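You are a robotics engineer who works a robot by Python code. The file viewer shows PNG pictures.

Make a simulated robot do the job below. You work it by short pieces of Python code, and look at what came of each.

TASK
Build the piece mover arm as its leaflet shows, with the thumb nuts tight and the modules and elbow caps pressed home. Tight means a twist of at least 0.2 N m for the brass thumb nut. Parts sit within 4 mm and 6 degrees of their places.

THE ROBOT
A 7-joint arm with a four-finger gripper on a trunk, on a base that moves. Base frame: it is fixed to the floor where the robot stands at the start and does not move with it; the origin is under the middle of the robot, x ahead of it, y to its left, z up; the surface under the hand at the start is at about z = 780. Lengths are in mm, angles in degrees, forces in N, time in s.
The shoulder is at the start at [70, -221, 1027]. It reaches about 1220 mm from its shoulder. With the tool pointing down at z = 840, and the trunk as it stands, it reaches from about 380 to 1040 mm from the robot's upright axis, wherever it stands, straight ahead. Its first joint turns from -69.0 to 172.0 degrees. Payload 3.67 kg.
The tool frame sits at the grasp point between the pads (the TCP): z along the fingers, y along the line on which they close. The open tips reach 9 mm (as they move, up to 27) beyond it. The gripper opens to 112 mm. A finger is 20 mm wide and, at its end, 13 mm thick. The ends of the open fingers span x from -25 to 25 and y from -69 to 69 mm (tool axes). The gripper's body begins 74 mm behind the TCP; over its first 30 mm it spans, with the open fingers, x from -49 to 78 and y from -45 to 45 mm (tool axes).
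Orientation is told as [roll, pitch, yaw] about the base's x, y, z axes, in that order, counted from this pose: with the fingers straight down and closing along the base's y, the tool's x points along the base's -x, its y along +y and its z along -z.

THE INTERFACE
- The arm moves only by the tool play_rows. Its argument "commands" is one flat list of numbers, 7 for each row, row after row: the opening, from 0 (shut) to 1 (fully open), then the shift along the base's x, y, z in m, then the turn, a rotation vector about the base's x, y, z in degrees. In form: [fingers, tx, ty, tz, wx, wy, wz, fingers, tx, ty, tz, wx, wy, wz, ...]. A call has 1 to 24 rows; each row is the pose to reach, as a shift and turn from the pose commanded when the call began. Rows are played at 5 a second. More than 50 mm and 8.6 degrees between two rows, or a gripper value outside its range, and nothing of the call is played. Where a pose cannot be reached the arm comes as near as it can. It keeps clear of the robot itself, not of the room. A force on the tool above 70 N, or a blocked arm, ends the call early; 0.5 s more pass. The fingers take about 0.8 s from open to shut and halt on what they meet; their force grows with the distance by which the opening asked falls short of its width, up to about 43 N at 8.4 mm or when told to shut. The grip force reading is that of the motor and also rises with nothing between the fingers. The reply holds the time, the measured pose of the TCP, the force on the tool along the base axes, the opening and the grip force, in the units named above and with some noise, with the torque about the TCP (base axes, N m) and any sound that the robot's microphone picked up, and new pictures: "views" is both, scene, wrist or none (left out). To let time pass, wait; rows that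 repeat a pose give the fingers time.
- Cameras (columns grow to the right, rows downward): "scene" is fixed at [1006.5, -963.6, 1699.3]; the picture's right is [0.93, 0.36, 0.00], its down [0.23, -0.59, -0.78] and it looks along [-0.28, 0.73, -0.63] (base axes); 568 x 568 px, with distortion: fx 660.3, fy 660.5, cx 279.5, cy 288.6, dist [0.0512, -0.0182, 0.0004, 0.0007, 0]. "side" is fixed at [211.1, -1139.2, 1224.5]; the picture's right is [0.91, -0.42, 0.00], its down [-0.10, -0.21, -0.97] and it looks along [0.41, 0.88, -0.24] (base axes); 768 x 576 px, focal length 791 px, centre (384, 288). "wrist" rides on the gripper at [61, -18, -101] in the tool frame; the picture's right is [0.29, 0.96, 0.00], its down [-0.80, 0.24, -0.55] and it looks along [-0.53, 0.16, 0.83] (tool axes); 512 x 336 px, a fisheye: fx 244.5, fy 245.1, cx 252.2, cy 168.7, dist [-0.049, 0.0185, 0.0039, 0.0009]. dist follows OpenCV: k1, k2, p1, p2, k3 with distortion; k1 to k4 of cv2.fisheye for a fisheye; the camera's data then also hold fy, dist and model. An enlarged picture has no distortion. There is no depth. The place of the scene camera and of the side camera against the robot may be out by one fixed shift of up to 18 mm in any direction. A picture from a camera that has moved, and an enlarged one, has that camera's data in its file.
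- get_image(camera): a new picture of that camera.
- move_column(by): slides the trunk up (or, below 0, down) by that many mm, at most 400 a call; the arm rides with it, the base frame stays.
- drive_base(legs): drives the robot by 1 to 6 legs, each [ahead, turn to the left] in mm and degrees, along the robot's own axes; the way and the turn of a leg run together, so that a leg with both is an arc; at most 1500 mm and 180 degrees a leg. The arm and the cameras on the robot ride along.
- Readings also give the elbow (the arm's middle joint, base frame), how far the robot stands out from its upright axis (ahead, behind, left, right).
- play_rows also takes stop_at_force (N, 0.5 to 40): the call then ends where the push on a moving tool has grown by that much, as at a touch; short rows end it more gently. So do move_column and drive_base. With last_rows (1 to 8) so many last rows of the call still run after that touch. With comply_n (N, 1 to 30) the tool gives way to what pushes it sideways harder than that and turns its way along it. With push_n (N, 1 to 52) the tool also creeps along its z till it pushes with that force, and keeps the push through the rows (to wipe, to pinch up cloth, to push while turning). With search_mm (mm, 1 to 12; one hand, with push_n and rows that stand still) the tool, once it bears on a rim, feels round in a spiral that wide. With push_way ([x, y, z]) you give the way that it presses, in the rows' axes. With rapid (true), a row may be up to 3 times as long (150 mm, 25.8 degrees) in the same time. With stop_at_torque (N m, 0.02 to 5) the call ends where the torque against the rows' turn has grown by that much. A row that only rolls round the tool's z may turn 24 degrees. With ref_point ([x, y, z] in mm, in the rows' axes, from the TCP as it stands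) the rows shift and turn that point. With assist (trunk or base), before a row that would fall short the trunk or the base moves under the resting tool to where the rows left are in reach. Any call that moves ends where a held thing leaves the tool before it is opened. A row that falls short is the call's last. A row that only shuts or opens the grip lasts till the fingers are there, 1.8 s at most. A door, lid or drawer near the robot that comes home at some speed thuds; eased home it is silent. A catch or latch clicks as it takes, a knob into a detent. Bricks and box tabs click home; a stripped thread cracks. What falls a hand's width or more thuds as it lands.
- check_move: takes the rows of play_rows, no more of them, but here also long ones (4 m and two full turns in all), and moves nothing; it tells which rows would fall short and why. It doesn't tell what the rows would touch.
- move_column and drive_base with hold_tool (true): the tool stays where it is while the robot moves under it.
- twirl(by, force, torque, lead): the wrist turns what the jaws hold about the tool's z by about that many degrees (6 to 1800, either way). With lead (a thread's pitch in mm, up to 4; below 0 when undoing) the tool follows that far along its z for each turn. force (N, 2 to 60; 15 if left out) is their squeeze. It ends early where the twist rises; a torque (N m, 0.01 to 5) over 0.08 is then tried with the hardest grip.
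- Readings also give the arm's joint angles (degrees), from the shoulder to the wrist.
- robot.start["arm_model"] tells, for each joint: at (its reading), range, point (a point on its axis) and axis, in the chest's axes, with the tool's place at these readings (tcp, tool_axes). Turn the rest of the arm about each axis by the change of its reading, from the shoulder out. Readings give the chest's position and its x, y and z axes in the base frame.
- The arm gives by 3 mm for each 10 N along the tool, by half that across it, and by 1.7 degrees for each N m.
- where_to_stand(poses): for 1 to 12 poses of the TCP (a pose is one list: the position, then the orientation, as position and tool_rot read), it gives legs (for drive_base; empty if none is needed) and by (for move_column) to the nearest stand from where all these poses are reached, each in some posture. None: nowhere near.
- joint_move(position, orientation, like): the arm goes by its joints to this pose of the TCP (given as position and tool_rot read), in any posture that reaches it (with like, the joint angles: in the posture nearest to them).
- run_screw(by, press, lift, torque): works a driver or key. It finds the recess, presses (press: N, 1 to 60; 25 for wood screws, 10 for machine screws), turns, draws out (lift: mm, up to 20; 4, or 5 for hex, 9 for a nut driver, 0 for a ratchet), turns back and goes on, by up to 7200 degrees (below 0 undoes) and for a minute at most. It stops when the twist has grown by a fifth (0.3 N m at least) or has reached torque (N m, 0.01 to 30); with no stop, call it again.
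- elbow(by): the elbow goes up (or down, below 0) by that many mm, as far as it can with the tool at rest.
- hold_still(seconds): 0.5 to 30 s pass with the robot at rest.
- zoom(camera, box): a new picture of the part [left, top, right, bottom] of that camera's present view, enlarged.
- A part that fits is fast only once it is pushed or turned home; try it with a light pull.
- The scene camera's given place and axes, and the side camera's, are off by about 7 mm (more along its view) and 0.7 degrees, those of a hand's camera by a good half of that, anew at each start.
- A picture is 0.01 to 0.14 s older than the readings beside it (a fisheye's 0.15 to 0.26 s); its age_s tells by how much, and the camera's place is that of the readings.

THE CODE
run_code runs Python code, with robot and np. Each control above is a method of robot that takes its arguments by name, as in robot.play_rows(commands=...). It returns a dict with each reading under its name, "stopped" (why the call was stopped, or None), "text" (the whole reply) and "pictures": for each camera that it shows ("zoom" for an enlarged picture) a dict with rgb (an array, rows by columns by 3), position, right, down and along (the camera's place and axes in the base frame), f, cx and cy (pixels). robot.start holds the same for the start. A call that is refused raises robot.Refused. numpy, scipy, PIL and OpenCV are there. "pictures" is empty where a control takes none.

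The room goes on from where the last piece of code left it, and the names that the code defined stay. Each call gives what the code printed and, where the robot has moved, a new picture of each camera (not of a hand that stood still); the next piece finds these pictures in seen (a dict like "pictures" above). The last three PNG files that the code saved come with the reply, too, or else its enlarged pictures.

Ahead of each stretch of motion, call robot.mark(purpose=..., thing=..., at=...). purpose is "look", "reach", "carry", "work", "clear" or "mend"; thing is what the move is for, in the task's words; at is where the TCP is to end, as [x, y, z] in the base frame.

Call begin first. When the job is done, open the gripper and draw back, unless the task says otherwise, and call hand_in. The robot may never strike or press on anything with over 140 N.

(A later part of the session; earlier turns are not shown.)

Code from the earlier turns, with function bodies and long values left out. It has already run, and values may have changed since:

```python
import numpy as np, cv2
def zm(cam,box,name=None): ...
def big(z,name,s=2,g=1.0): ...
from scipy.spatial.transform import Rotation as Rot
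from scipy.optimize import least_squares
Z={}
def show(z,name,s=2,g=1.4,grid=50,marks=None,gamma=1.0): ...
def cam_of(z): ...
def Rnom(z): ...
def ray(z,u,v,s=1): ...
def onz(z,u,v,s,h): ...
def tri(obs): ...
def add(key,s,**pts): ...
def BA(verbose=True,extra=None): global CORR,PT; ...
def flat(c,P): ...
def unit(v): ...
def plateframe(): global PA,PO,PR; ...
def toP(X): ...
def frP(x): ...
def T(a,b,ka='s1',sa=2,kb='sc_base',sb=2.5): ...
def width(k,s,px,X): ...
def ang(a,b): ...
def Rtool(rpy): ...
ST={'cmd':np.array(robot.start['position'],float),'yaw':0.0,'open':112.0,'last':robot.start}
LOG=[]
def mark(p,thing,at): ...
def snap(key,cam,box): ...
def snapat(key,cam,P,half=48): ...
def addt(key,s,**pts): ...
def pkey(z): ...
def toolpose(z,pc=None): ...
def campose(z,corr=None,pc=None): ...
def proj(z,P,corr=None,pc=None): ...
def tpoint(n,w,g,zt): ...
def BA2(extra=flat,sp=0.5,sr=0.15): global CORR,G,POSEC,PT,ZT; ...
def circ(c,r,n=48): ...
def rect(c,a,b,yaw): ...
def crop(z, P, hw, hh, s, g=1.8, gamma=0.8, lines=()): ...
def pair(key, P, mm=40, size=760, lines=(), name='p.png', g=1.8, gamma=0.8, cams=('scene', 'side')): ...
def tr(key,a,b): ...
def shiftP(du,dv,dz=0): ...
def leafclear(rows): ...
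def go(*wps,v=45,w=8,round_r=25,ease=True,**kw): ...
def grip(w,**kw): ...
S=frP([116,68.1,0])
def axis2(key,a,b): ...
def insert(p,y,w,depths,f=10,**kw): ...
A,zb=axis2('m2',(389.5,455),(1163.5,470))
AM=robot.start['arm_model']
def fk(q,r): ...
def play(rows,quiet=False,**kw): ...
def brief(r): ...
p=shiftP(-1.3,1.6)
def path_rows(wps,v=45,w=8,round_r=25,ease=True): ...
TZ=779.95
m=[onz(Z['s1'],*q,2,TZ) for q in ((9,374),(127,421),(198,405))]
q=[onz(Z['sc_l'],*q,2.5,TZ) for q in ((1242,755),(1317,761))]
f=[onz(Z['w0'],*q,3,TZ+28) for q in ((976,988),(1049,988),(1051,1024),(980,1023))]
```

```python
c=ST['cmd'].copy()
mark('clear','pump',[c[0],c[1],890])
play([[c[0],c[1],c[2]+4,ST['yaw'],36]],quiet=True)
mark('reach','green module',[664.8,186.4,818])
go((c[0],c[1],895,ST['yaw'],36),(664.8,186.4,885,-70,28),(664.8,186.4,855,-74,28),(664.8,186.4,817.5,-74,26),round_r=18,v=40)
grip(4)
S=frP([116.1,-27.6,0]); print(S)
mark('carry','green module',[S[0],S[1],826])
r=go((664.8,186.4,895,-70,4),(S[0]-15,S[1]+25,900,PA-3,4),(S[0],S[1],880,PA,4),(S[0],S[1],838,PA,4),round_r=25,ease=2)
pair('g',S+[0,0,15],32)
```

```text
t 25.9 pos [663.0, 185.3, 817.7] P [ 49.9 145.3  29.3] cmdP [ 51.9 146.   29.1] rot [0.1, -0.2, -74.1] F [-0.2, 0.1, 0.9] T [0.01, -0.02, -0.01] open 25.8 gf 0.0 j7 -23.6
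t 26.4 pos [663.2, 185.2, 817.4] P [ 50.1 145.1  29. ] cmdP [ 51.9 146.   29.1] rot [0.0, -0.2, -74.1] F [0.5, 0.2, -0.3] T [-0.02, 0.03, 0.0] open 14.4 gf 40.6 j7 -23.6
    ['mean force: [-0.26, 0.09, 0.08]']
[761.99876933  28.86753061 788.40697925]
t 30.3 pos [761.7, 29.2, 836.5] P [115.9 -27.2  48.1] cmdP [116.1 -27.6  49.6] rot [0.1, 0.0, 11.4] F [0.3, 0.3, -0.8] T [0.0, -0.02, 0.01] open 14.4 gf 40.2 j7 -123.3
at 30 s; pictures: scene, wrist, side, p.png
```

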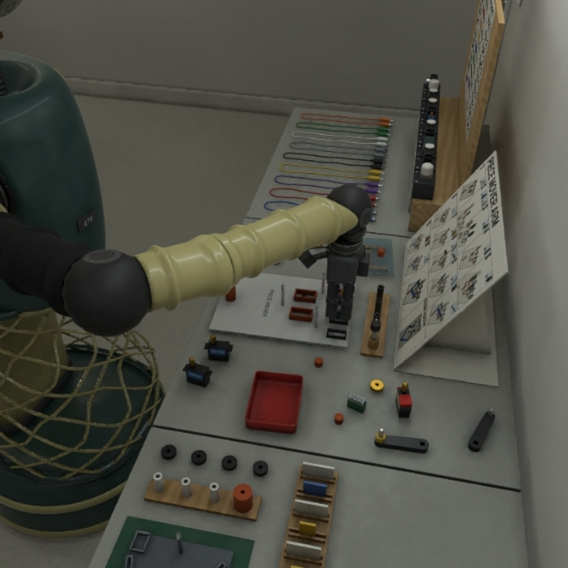

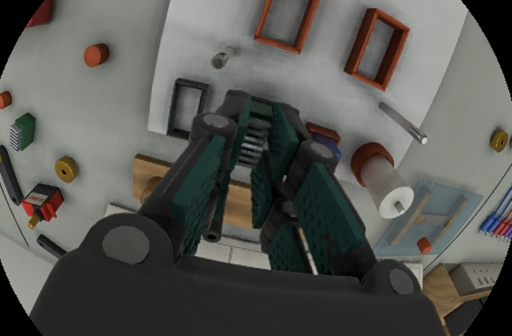

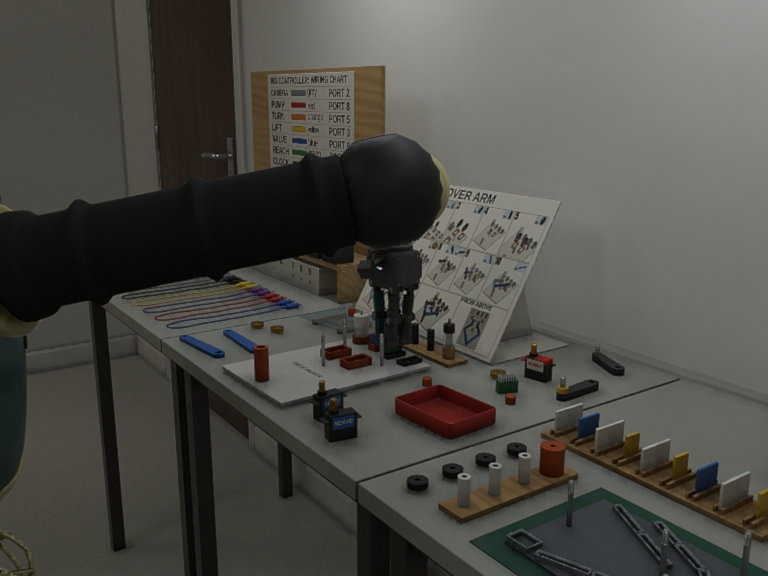

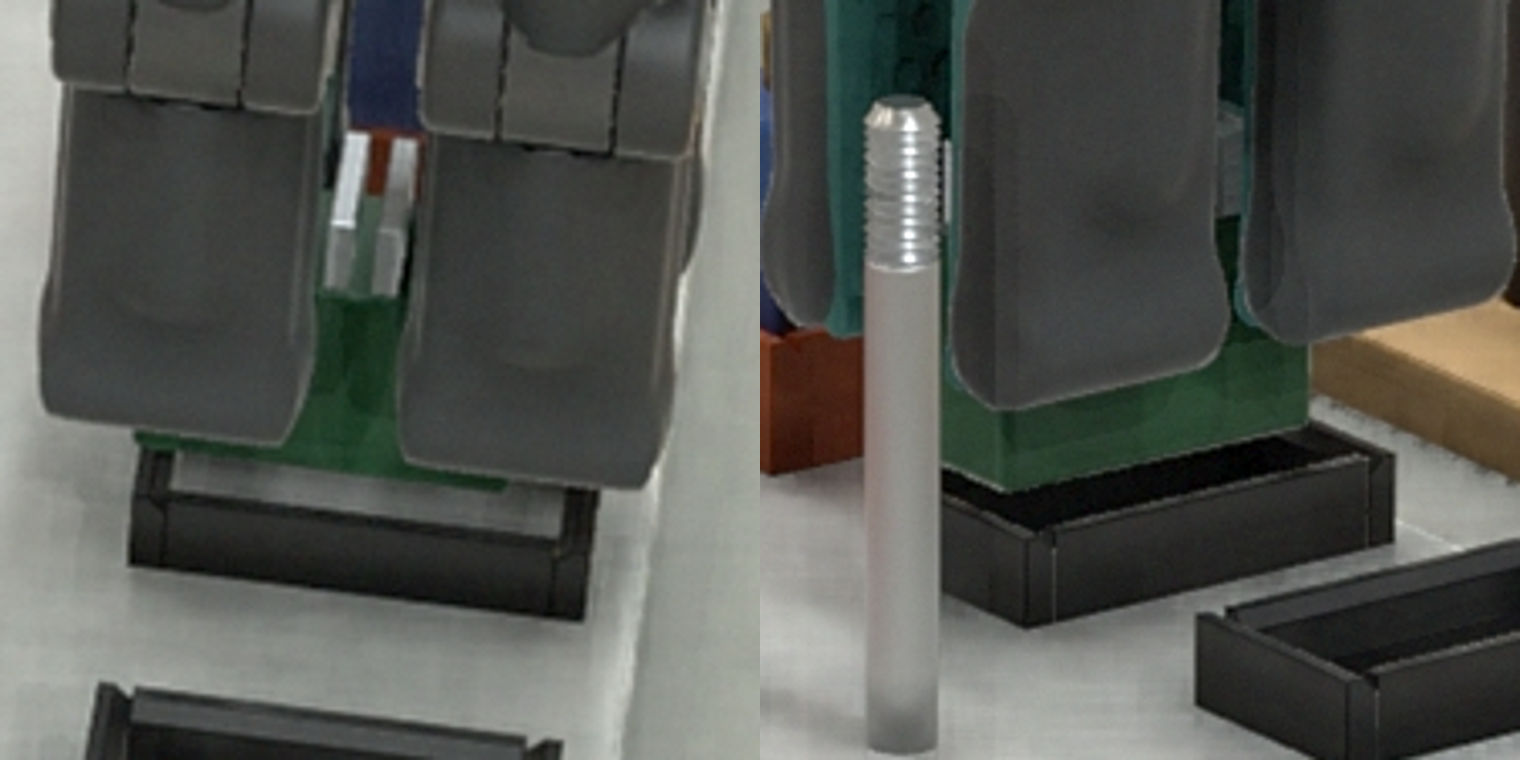

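```python
def corners(key,*prs):
    Xs=[]
    for a,b in prs:
        X,e=tr(key,a,b); Xs.append(toP(X)); print(Xs[-1].round(2),round(e,2))
    return np.array(Xs)
X=corners('g',((133,446),(1005,493)),((506,491),(1308,426)),((129,564),(1028,628)),((585,622),(1395,542)))
print('mid',X[:2].mean(0),'sock',X[2:].mean(0))
```

```text
[ 96.29 -35.56  11.11] 0.0
[127.77 -35.39  10.92] 0.38
[ 96.88 -37.95  -0.09] 0.1
[135.42 -37.72  -0.34] 0.06
mid [112.02974368 -35.47557019  11.01635723] sock [116.15056259 -37.83809933  -0.21865079]
at 30 s; pictures: none, as the robot has not moved
```

```python
p=shiftP(4.1,.9)
mark('work','green module',[p[0],p[1],826])
play([[*(ST['cmd']*.3+p*.7),ST['yaw'],4],[*p,ST['yaw'],4]],quiet=True)
r=insert(p,ST['yaw'],4,(1.5,4,7,10,13,16,19,22,25),f=25)
pair('g2',S+[0,0,15],32)
```

```text
t 33.5 pos [765.1, 31.9, 827.0] P [119.7 -25.2  38.6] cmdP [120.2 -26.7  38.6] rot [0.0, 0.1, 11.4] F [-4.4, -2.6, 4.7] T [-0.03, 0.06, 0.01] open 14.2 gf 39.8 j7 -123.6
    ['heard: snap', "stopped in row 9: the force on the tool changed by as much as was asked; the commanded pose now lies on the row's line, as far along as the tool got"]
at 34 s; pictures: scene, wrist, side, p.png
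```

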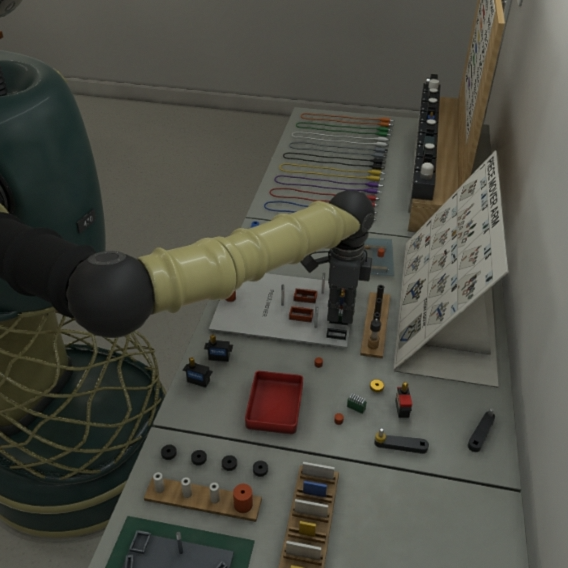

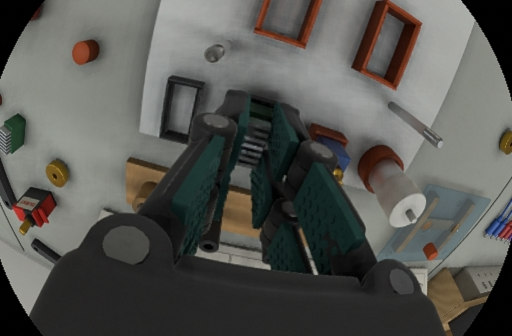

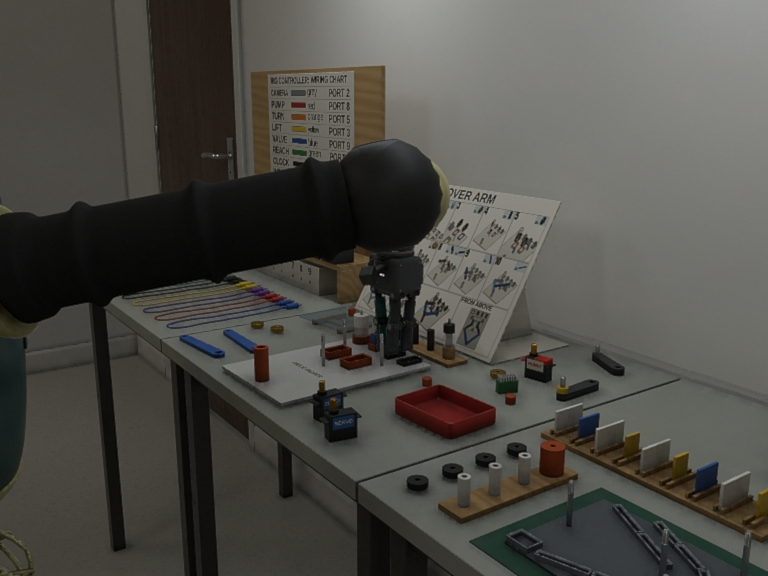

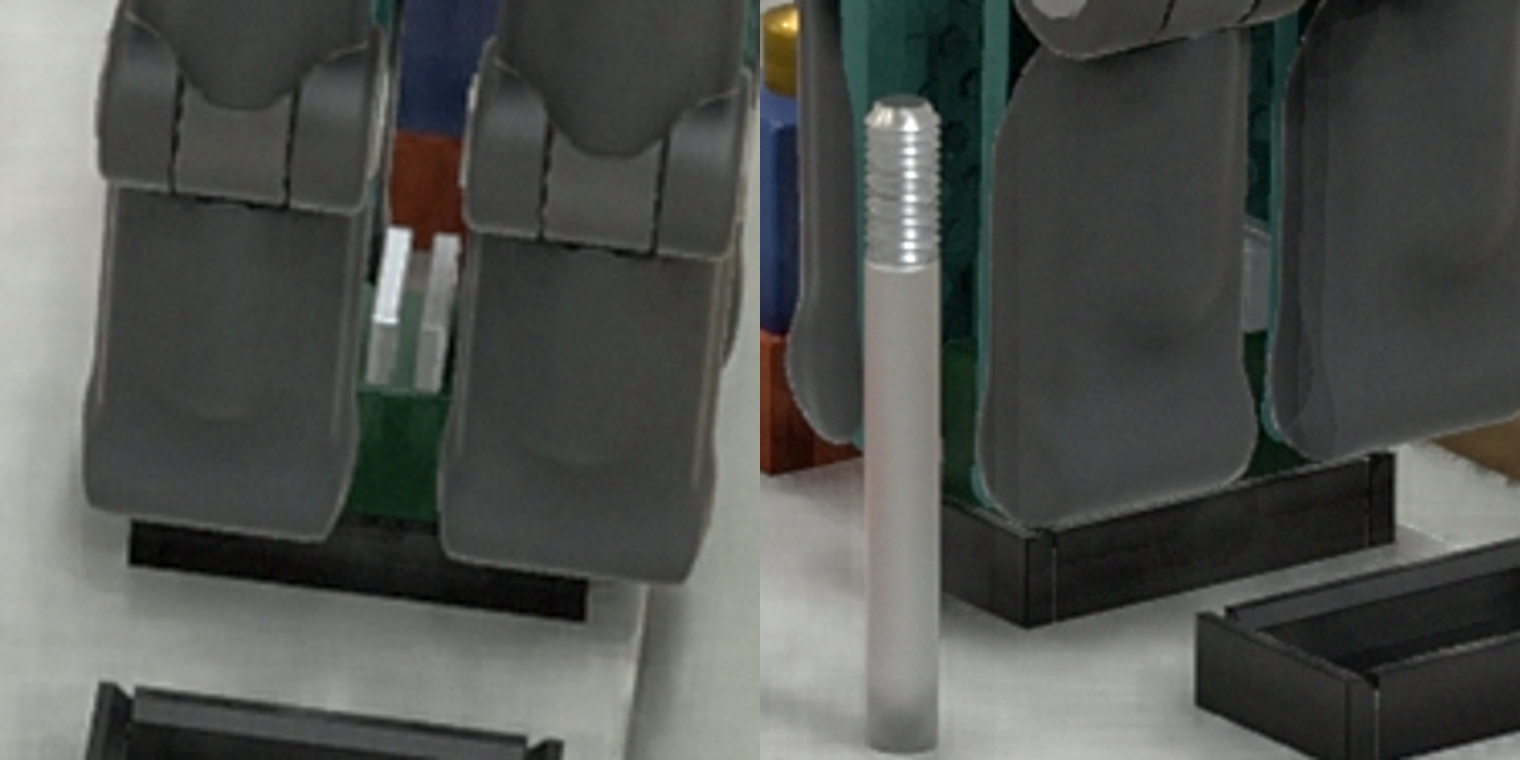

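```python
c=ST['cmd'].copy()
mark('clear','green module',[c[0],c[1],880])
play([[c[0],c[1],c[2]+1,ST['yaw'],25]],quiet=True)
mark('reach','green module',[858.6,-171.9,818])
go((c[0],c[1],885,ST['yaw'],25),(858.6,-171.9,880,-9.8,26),(858.6,-171.9,817.3,-9.8,26),round_r=25,ease=2)
grip(4)
S=frP([116.1,-71.5,0]); print(S)
mark('carry','green module',[S[0],S[1],826])
r=go((858.6,-171.9,868,-9.8,4),(S[0]+4,S[1]-22,868,PA-1,4),(S[0],S[1],838,PA,4),round_r=25,ease=2)
pair('g',S+[0,0,15],32)
```

```text
t 37.1 pos [857.3, -171.1, 814.9] P [ 170.1 -242.4   26.5] cmdP [ 171.2 -243.5   28.9] rot [0.2, 0.1, -9.9] F [0.2, 0.2, 0.3] T [0.0, 0.0, 0.01] open 25.2 gf 0.0 j7 -123.1
t 37.7 pos [857.2, -170.2, 814.9] P [ 170.2 -241.5   26.5] cmdP [ 171.2 -243.5   28.9] rot [0.2, 0.1, -9.9] F [0.3, -0.7, 0.7] T [0.03, -0.02, 0.01] open 13.8 gf 37.4 j7 -123.1
    ['mean force: [-0.04, 0.06, 0.41]']
[770.65821645 -14.16994115 788.40697925]
t 40.0 pos [770.0, -13.4, 835.5] P [115.6 -70.6  47.1] cmdP [116.1 -71.5  49.6] rot [0.2, -0.1, 11.2] F [-0.3, -0.2, -1.0] T [0.0, -0.01, -0.02] open 13.8 gf 37.7 j7 -126.0
at 40 s; pictures: scene, wrist, side, p.png
```

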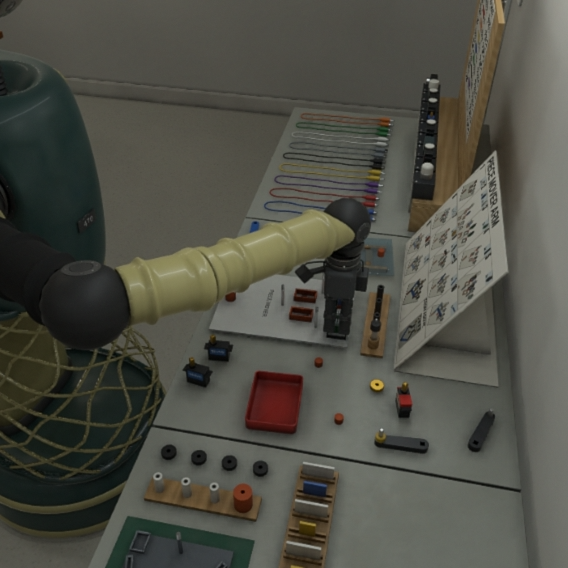

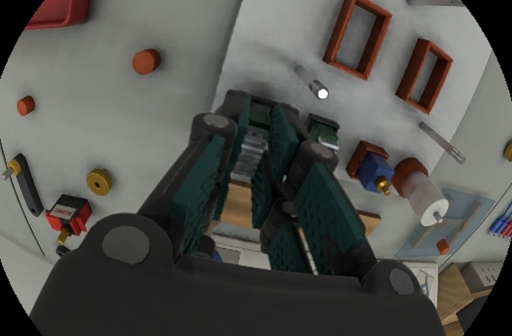

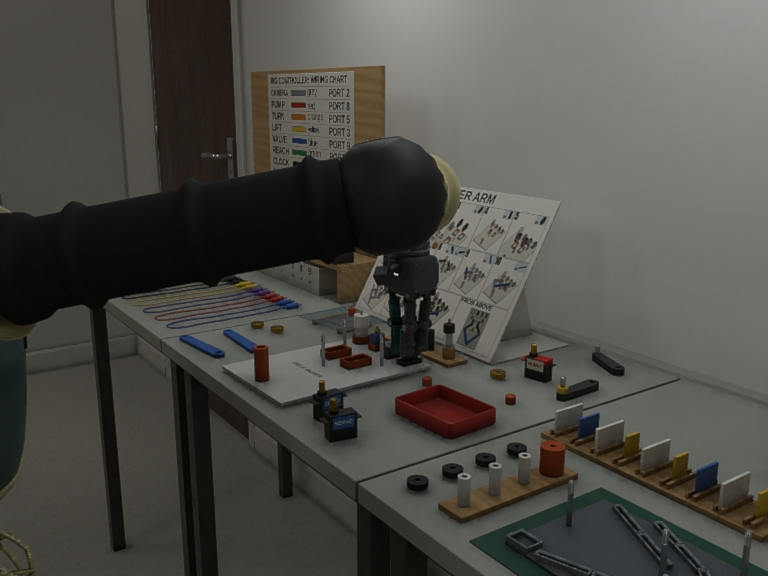

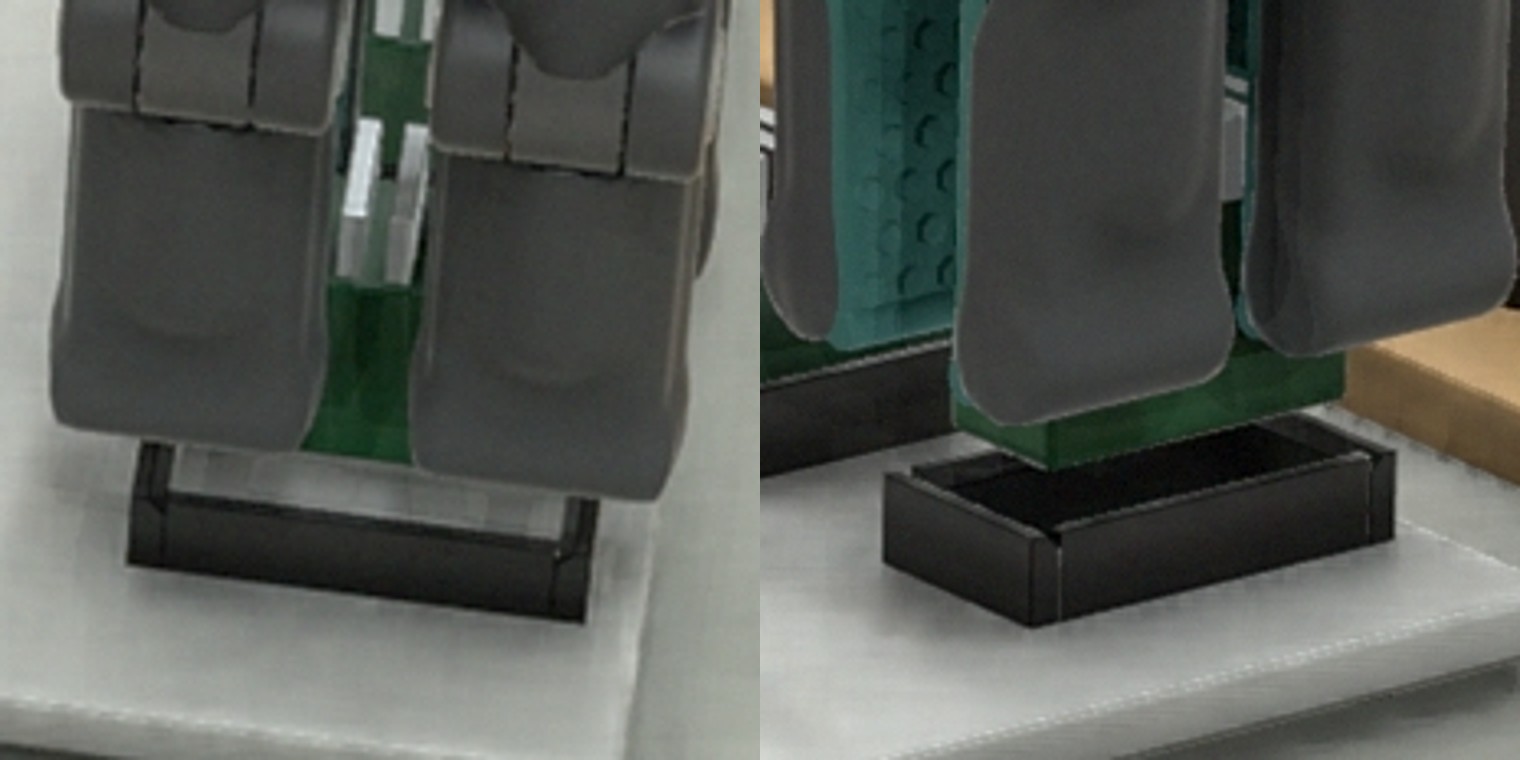

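```python
def fitpts(key,model,obs,x0,free=(0,1,2),verbose=True):
    # model: points in the part's frame (plate-aligned); obs: (side, index or (i,j) for a point on that edge, u, v)
    x0=np.array(x0,float); free=list(free)
    def W(x): return np.array([frP(x[:3]+Rot.from_euler('z',x[3],degrees=True).apply(m)) for m in model])
    def res(f):
        x=x0.copy(); x[free]=f; P=W(x); r=[]
        for s,i,u,v in obs:
            z=Z[key+s] if len(s)==1 else Z[s]
            if isinstance(i,tuple):
                a,b=proj(z,P[list(i)]); d=unit(b-a); r.append(d[0]*(v-a[1])-d[1]*(u-a[0]))
            else: r+=list(proj(z,P[i])-[u,v])
        return np.array(r)
    s=least_squares(res,x0[free]); x=x0.copy(); x[free]=s.x
    if verbose: print('fit',x.round(2),'res',s.fun.round(1))
    return x
box=lambda a,b:[(-a/2,-b/2,0),(a/2,-b/2,0),(a/2,b/2,0),(-a/2,b/2,0)]
x=fitpts('g',box(31.6,13.6),[('R',0,1050,471),('R',1,1345,397),('R',3,953,425),('L',(0,1),305,451),('L',(0,1),410,464)],[116,-71,13,0])
x=fitpts('g',box(38.5,20.7),[('R',0,1032,628),('R',1,1395,539),('R',3,884,562),('L',0,127,563),('L',1,586,624)],[116,-71,0,0])
x=fitpts('g',[(-25,7.5,0)],[('R',0,843,349)],[115.6,-71,20,0],free=(0,2))
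```

```text
fit [117.54 -71.    11.62   0.  ] res [-0.4 -1.6  2.5  0.4 -1.9  1.4  0.3 -0.1]
fit [116.18 -71.47  -0.18   0.  ] res [ 0.   0.4  0.  -0.9 -1.4 -0.9  1.1  1.9 -0.6 -0.1]
fit [115.93 -71.    20.38   0.  ] res [0. 0.]
at 40 s; pictures: none, as the robot has not moved
```

```python
ST['cmd']=ST['cmd']+[0,0,-1.8]   # my record of the commanded height was off after the last force stop
p=shiftP(-1.3,-.5)
mark('work','green module',[p[0],p[1],824])
r=insert(p,ST['yaw'],4,(.3,1.5,4,7,10,13,16,19,22,25),f=25)
pair('g2',S+[0,0,15],32)
```

```text
t 42.9 pos [768.9, -13.5, 823.6] P [114.5 -70.5  35.2] cmdP [114.8 -72.   35.2] rot [0.2, -0.1, 11.2] F [0.4, 0.5, 3.8] T [-0.01, -0.05, -0.03] open 13.8 gf 37.9 j7 -125.9
    ['heard: snap', "stopped in row 10: the force on the tool changed by as much as was asked; the commanded pose now lies on the row's line, as far along as the tool got"]
at 43 s; pictures: scene, wrist, side, p.png
```

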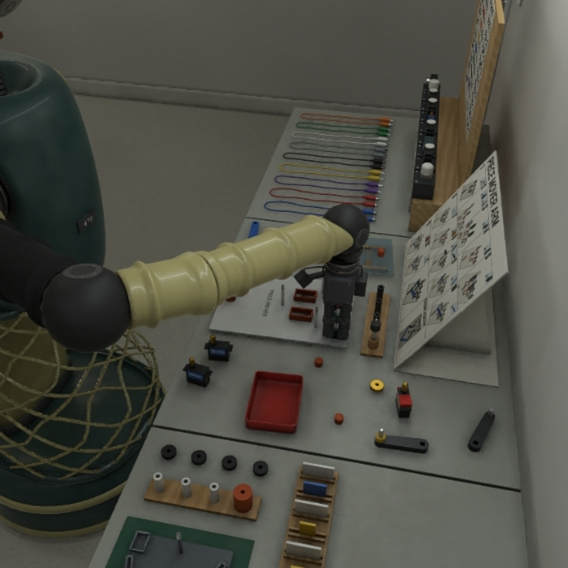

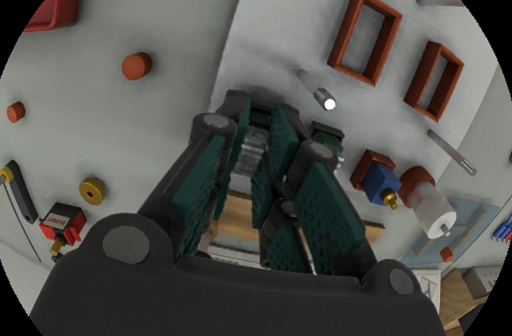

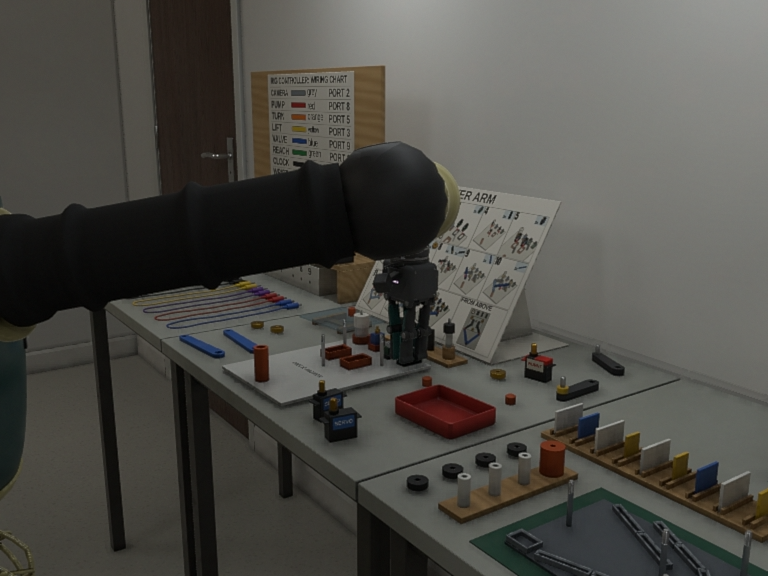

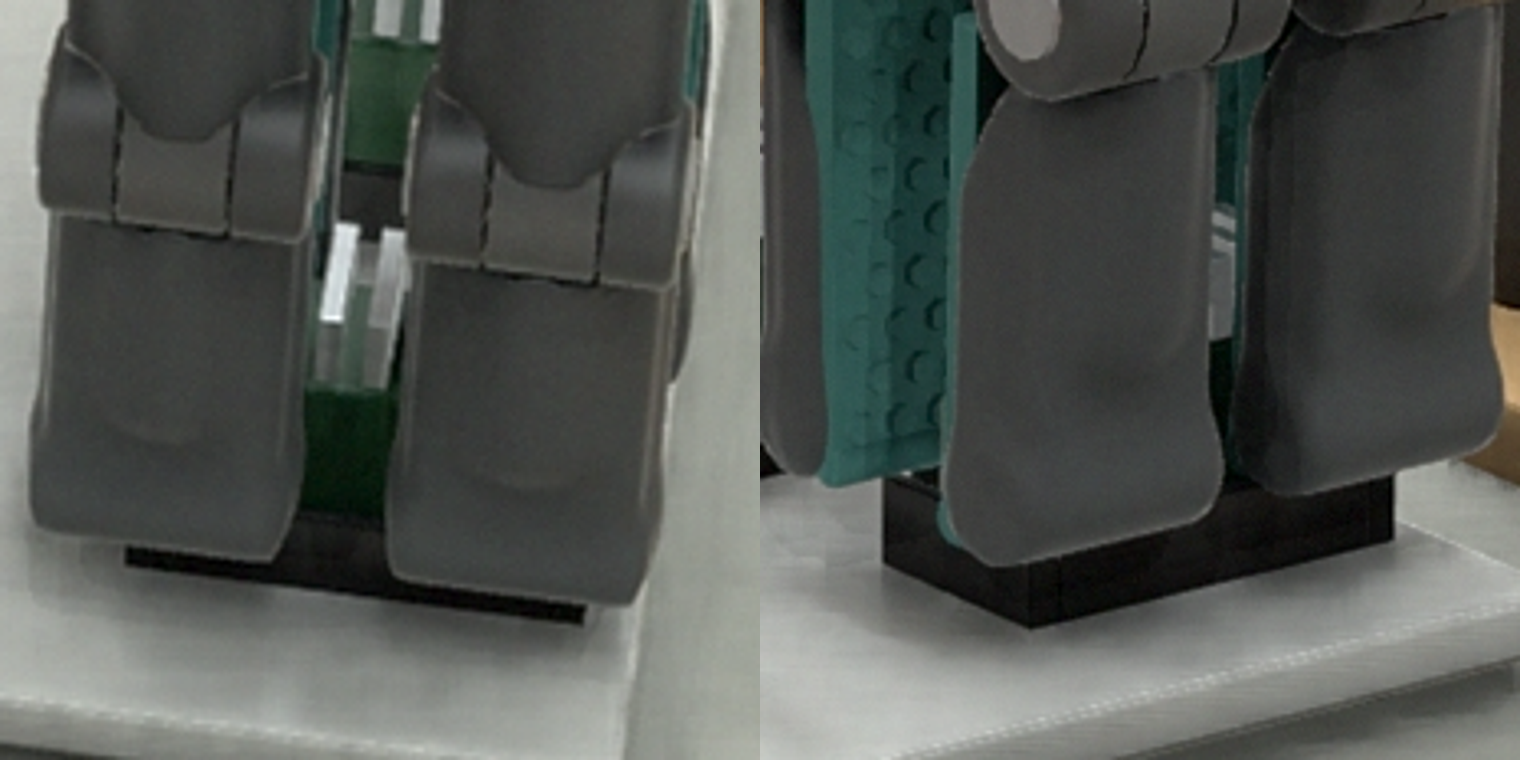

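```python
def resync(k=0.7):
    d=np.array(ST['last']['position'])-ST['cmd']; ST['cmd']=ST['cmd']+k*d; return d.round(1)
ST['cmd']=ST['cmd']+[0,0,-1.4]
c=ST['cmd'].copy()
print([ (n,PT[n].round(1),toP(PT[n]).round(1)) for n in ('sp1','sp2','sp3','pen')])
Q=PT['sp3']
mark('clear','green module',[c[0],c[1],870])
play([[c[0],c[1],c[2]+1.5,ST['yaw'],25]],quiet=True)
mark('reach','spacer',[Q[0],Q[1],838])
go((c[0],c[1],872,ST['yaw'],25),(Q[0]-8,Q[1]+3,878,PA,25),(Q[0],Q[1],860,PA,25),(Q[0],Q[1],838.2,PA,25),round_r=20,ease=2)
def wview(key,P,mm=30,size=760,lines=(),g=1.6,gamma=.85,box=None):
    z=snap(key+'w','wrist',box or [190,75,320,205])
    p,R=campose(z); dep=((np.asarray(P)-p)@R)[2]; h=int(mm*z['f']/dep)
    im,zz=crop(z,P,h,h,size/(2*h),g,gamma,lines); Z[key+'W']=zz; return im
def toolpt(key,u,v,zt,suf='W'):
    # where the wrist ray meets the plane z=zt of the tool frame, in tool axes
    z=Z[key+suf]; p,d=ray(z,u,v); tp,tR=toolpose(z); p=(p-tp)@tR; d=d@tR; return p+d*(zt-p[2])/d[2]
wview('s',Q,30).save('w.png')
```

```text
[('sp1', array([821.2, 124.3, 824.4]), array([192.9,  54.3,  36. ])), ('sp2', array([828.9,  80.2, 824.4]), array([191.8,   9.6,  36. ])), ('sp3', array([836.7,  36. , 824.5]), array([190.8, -35.3,  36.1])), ('pen', array([845.3, -13.6, 855.9]), array([189.4, -85.6,  67.5]))]
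t 45.9 pos [835.7, 36.9, 837.3] P [189.9 -34.3  48.9] cmdP [190.8 -35.3  49.8] rot [0.2, -0.1, 11.2] F [-0.3, 0.1, -0.2] T [-0.05, -0.02, 0.02] open 25.4 gf 0.1 j7 -131.4
at 46 s; pictures: scene, wrist, side, w.png
```

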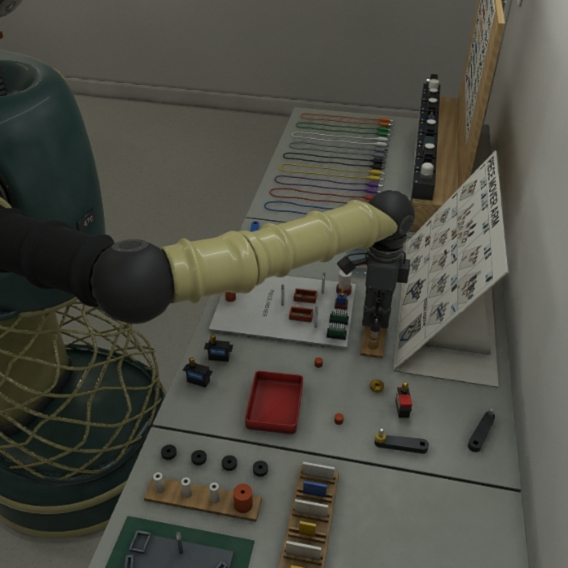

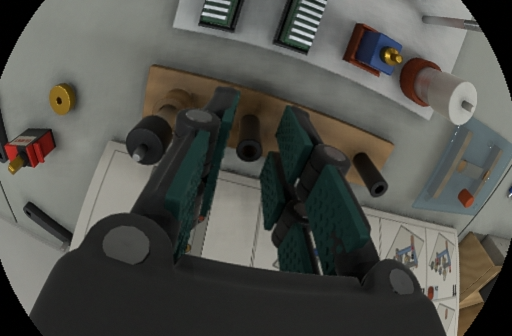

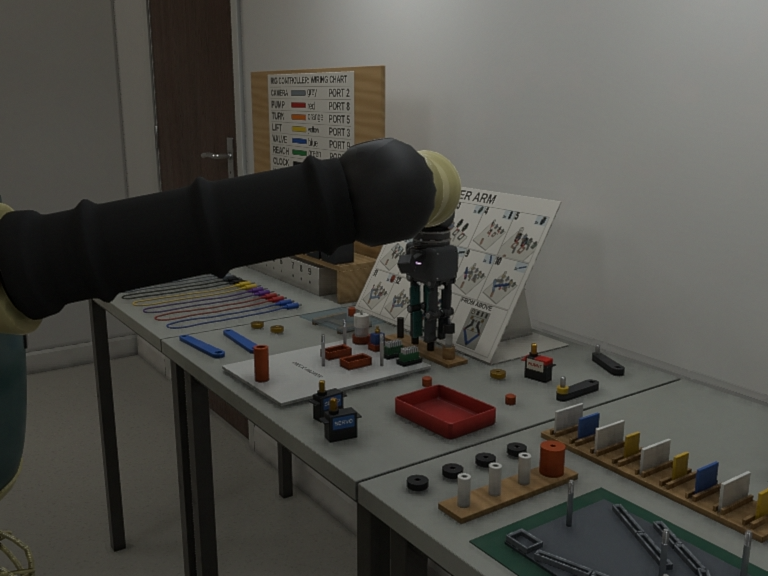

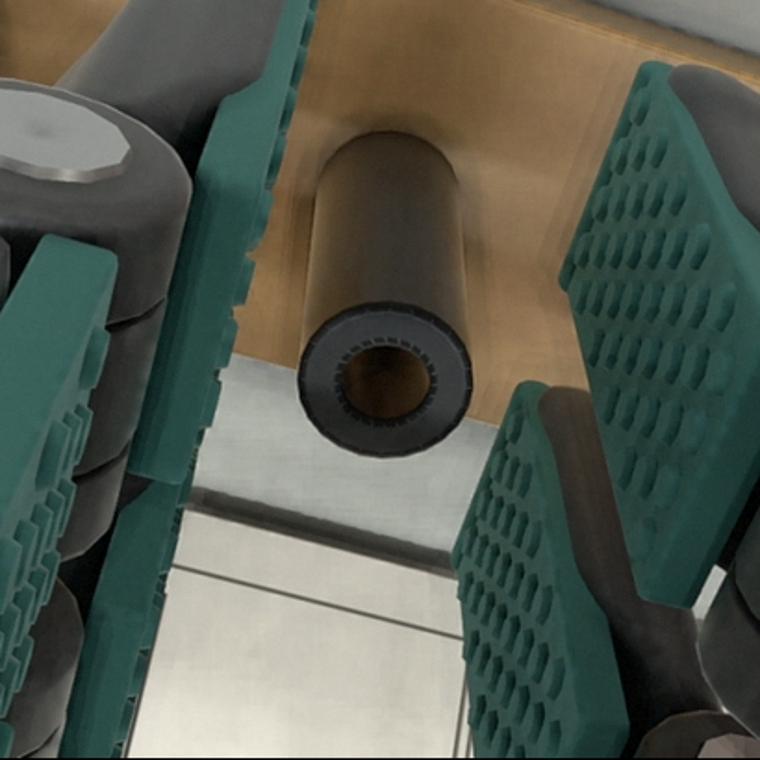

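```python
print(toolpt('s',385,380,837.5-824.5), toolpt('s',385,380,838.5-824.5))
print('pad tips',[toolpt('s',u,v,27.2).round(1) for u,v in ((642,63),(558,278),(517,383),(451,555))])
print(resync())
```

```text
[-0.79361201 -0.64201814 13.        ] [-1.33605051 -0.49398866 14.        ]
pad tips [array([24.9, 12.9, 27.2]), array([ 5.3, 12.8, 27.2]), array([-5.4, 12.8, 27.2]), array([-25. ,  12.8,  27.2])]
[-1.   0.9 -0.9]
at 46 s; pictures: none, as the robot has not moved
```

```python
grip(5)
c=ST['cmd'].copy()
S=PT['pRt'].copy(); print(S,toP(S))
mark('carry','spacer',[S[0],S[1],840])
r=go((c[0],c[1],905,PA,5),(S[0]+12,S[1]+5,912,PA,5),(S[0],S[1],897.5,PA,5),round_r=25,ease=2)
pair('s',S+[0,0,6],24)
```

```text
t 46.5 pos [835.3, 37.0, 837.4] P [189.6 -34.1  49. ] cmdP [190.2 -34.6  49.2] rot [0.2, -0.1, 11.2] F [0.0, 0.1, -0.3] T [-0.02, -0.01, -0.01] open 11.5 gf 25.1 j7 -131.4
    ['mean force: [-0.16, 0.31, 0.36]']
[724.10679499  -6.52977811 842.66820345] [ 71.97025288 -54.82749719  54.2612242 ]
t 48.7 pos [722.7, -7.4, 899.5] P [ 70.4 -55.4 111.1] cmdP [ 72.  -54.8 109.1] rot [0.2, -0.1, 11.2] F [0.4, 0.1, 0.3] T [0.01, -0.02, -0.01] open 9.2 gf 16.8 j7 -121.7
at 49 s; pictures: scene, wrist, side, p.png
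```

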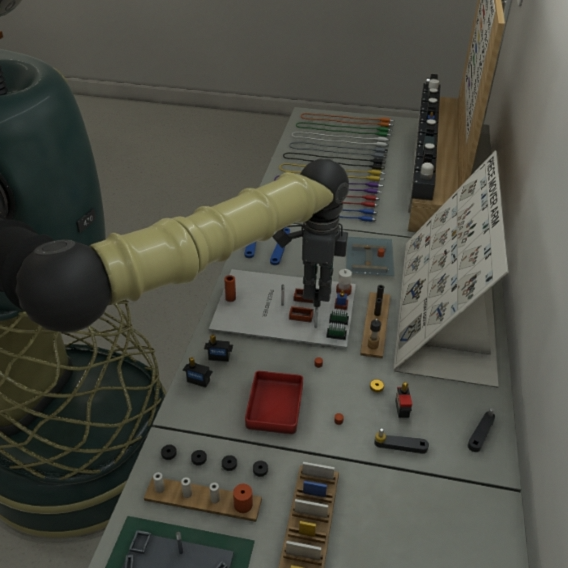

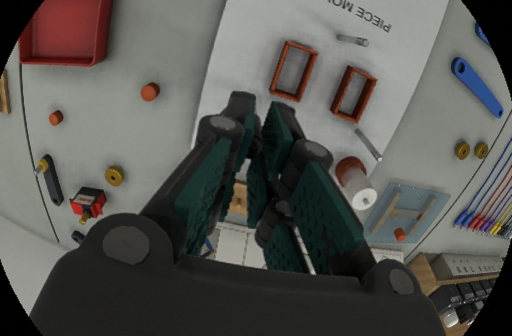

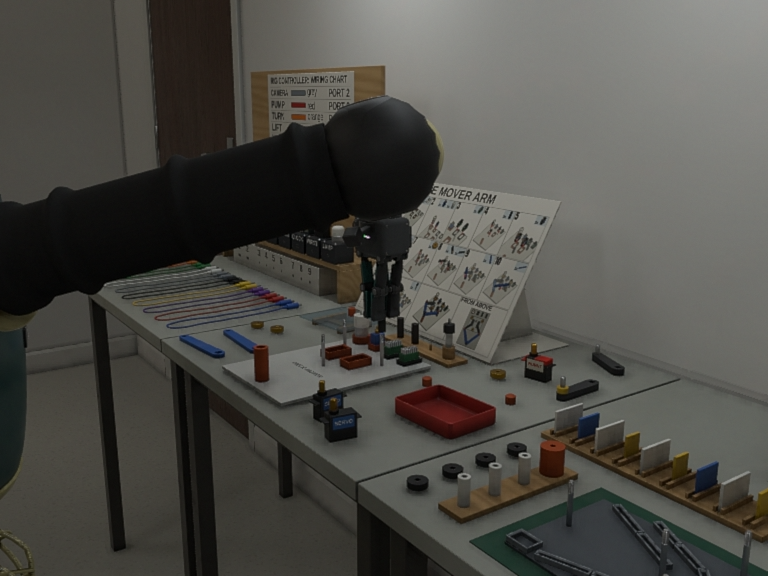

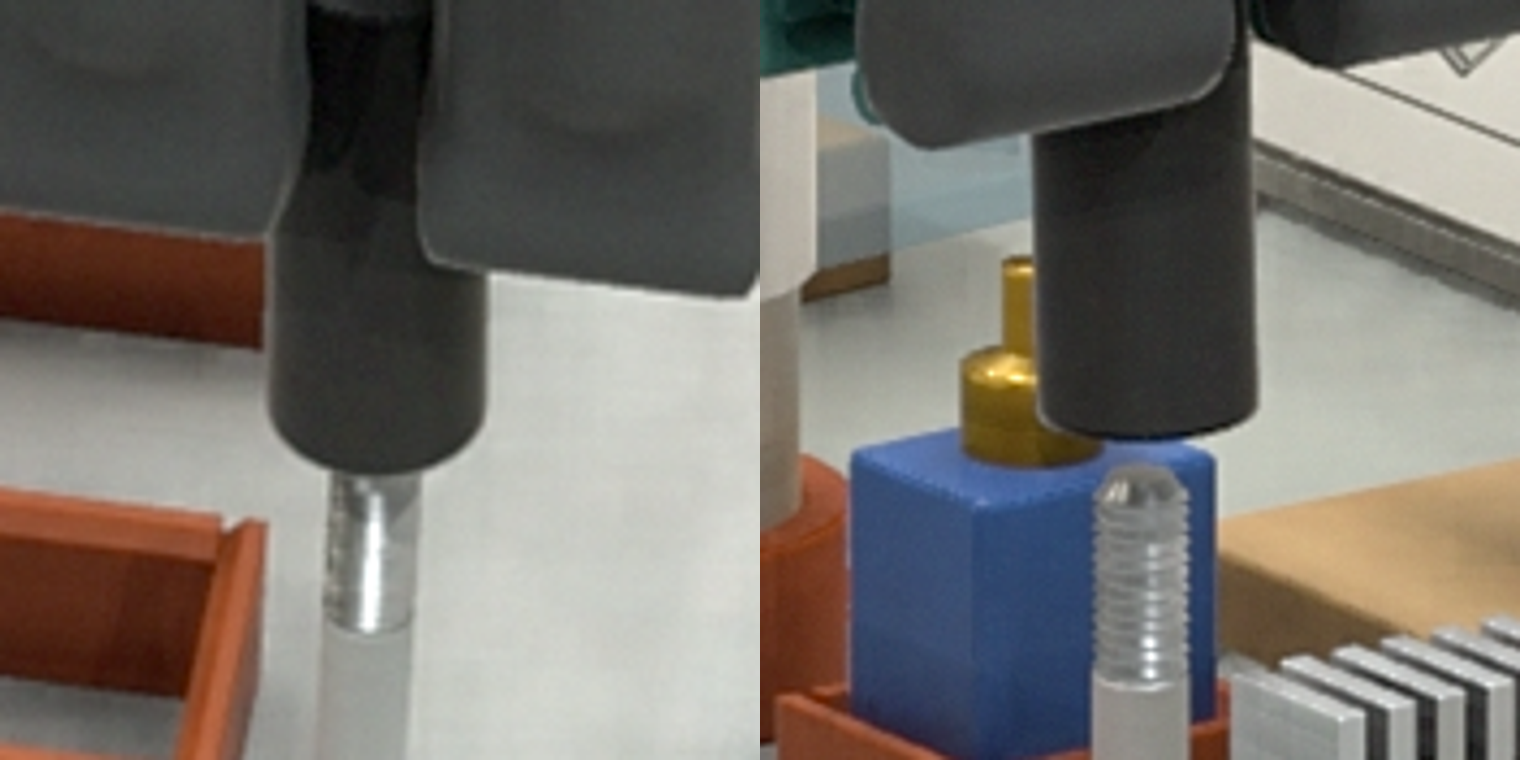

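```python
A,zb=axis2('s',(377,405),(1148,411)); print(toP(A).round(2),zb-PO[2])
B,zb=axis2('s',(378,260),(1141,140)); print(toP(B).round(2),zb-PO[2])
A2,zb=axis2('s',(375,490),(1141,505)); print('post',toP(A2).round(2),zb-PO[2])
```

```text
[ 71.93 -55.58  58.78] 58.43427707227204
[ 71.45 -55.51  70.63] 76.14688943423835
post [ 72.03 -54.68  50.94] 52.040925165786575
at 49 s; pictures: none, as the robot has not moved
```

```python
old={k:Z[k]['rgb'].copy() for k in ('sscene','sside')}
r=robot.hold_still(seconds=0.6); ST['last']=r; brief(r); print(r['joint angles'],LOG[-1][2]['joint angles'],r['chest position'],LOG[-1][2]['chest position'])
pair('s',S+[0,0,6],24)
```

```text
t 49.3 pos [722.8, -7.2, 899.5] P [ 70.6 -55.2 111.1] cmdP [ 72.  -54.8 109.1] rot [0.2, -0.1, 11.2] F [0.0, 0.3, 0.4] T [0.0, -0.02, -0.02] open 9.2 gf 17.0 j7 -121.7
    ['mean force: [-0.21, -0.16, 0.0]']
[107.8, 29.0, 77.7, 100.9, 104.7, 83.6, -121.7] [107.8, 29.0, 77.7, 100.9, 104.6, 83.6, -121.7] [-0.8, -0.3, 1026.8] [-0.8, -0.3, 1026.8]
at 49 s; pictures: scene, wrist, side, p.png
```

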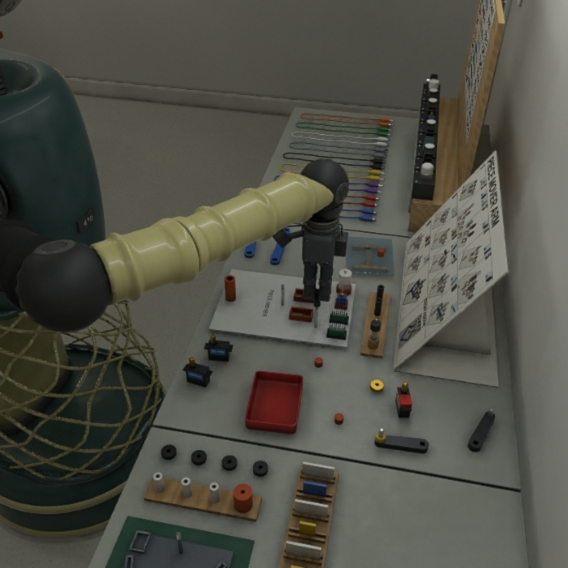

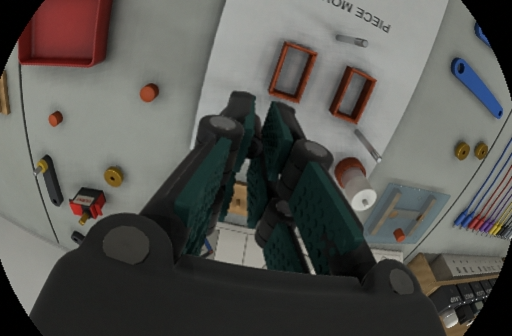

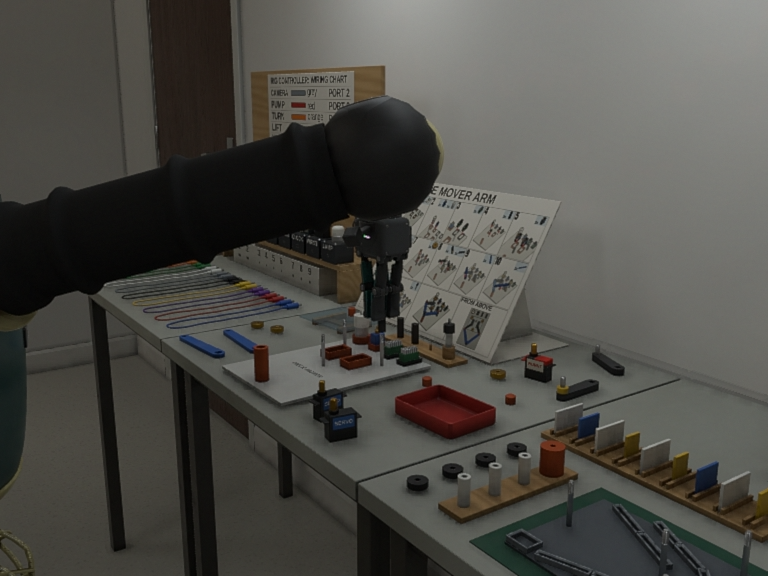

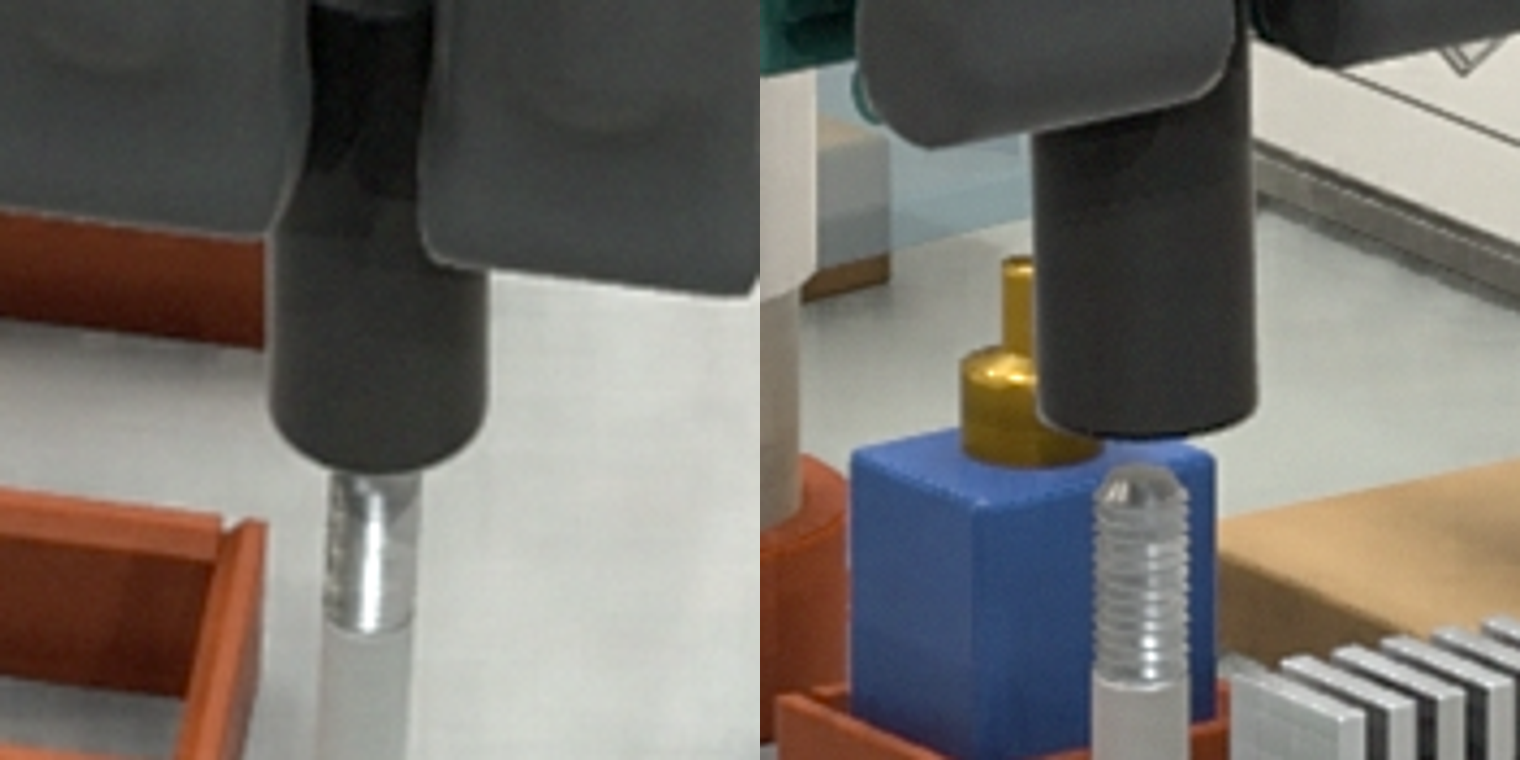

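```python
p=shiftP(0,.7)
r=insert(p,ST['yaw'],5,(2,5,9,14,19,24,29,34,39,44,49,53,56,58,60),f=7)
pair('s2',frP([72,-55,30]),36)
```

```text
t 51.2 pos [723.1, -5.5, 881.2] P [ 71.2 -53.6  92.8] cmdP [ 72.  -54.1  92.8] rot [0.3, -0.1, 11.2] F [-0.1, 0.1, 1.6] T [-0.01, 0.03, -0.01] open 9.2 gf 16.4 j7 -121.6
    ["stopped in row 7: the force on the tool changed by as much as was asked; the commanded pose now lies on the row's line, as far along as the tool got"]
at 51 s; pictures: scene, wrist, side, p.png
```

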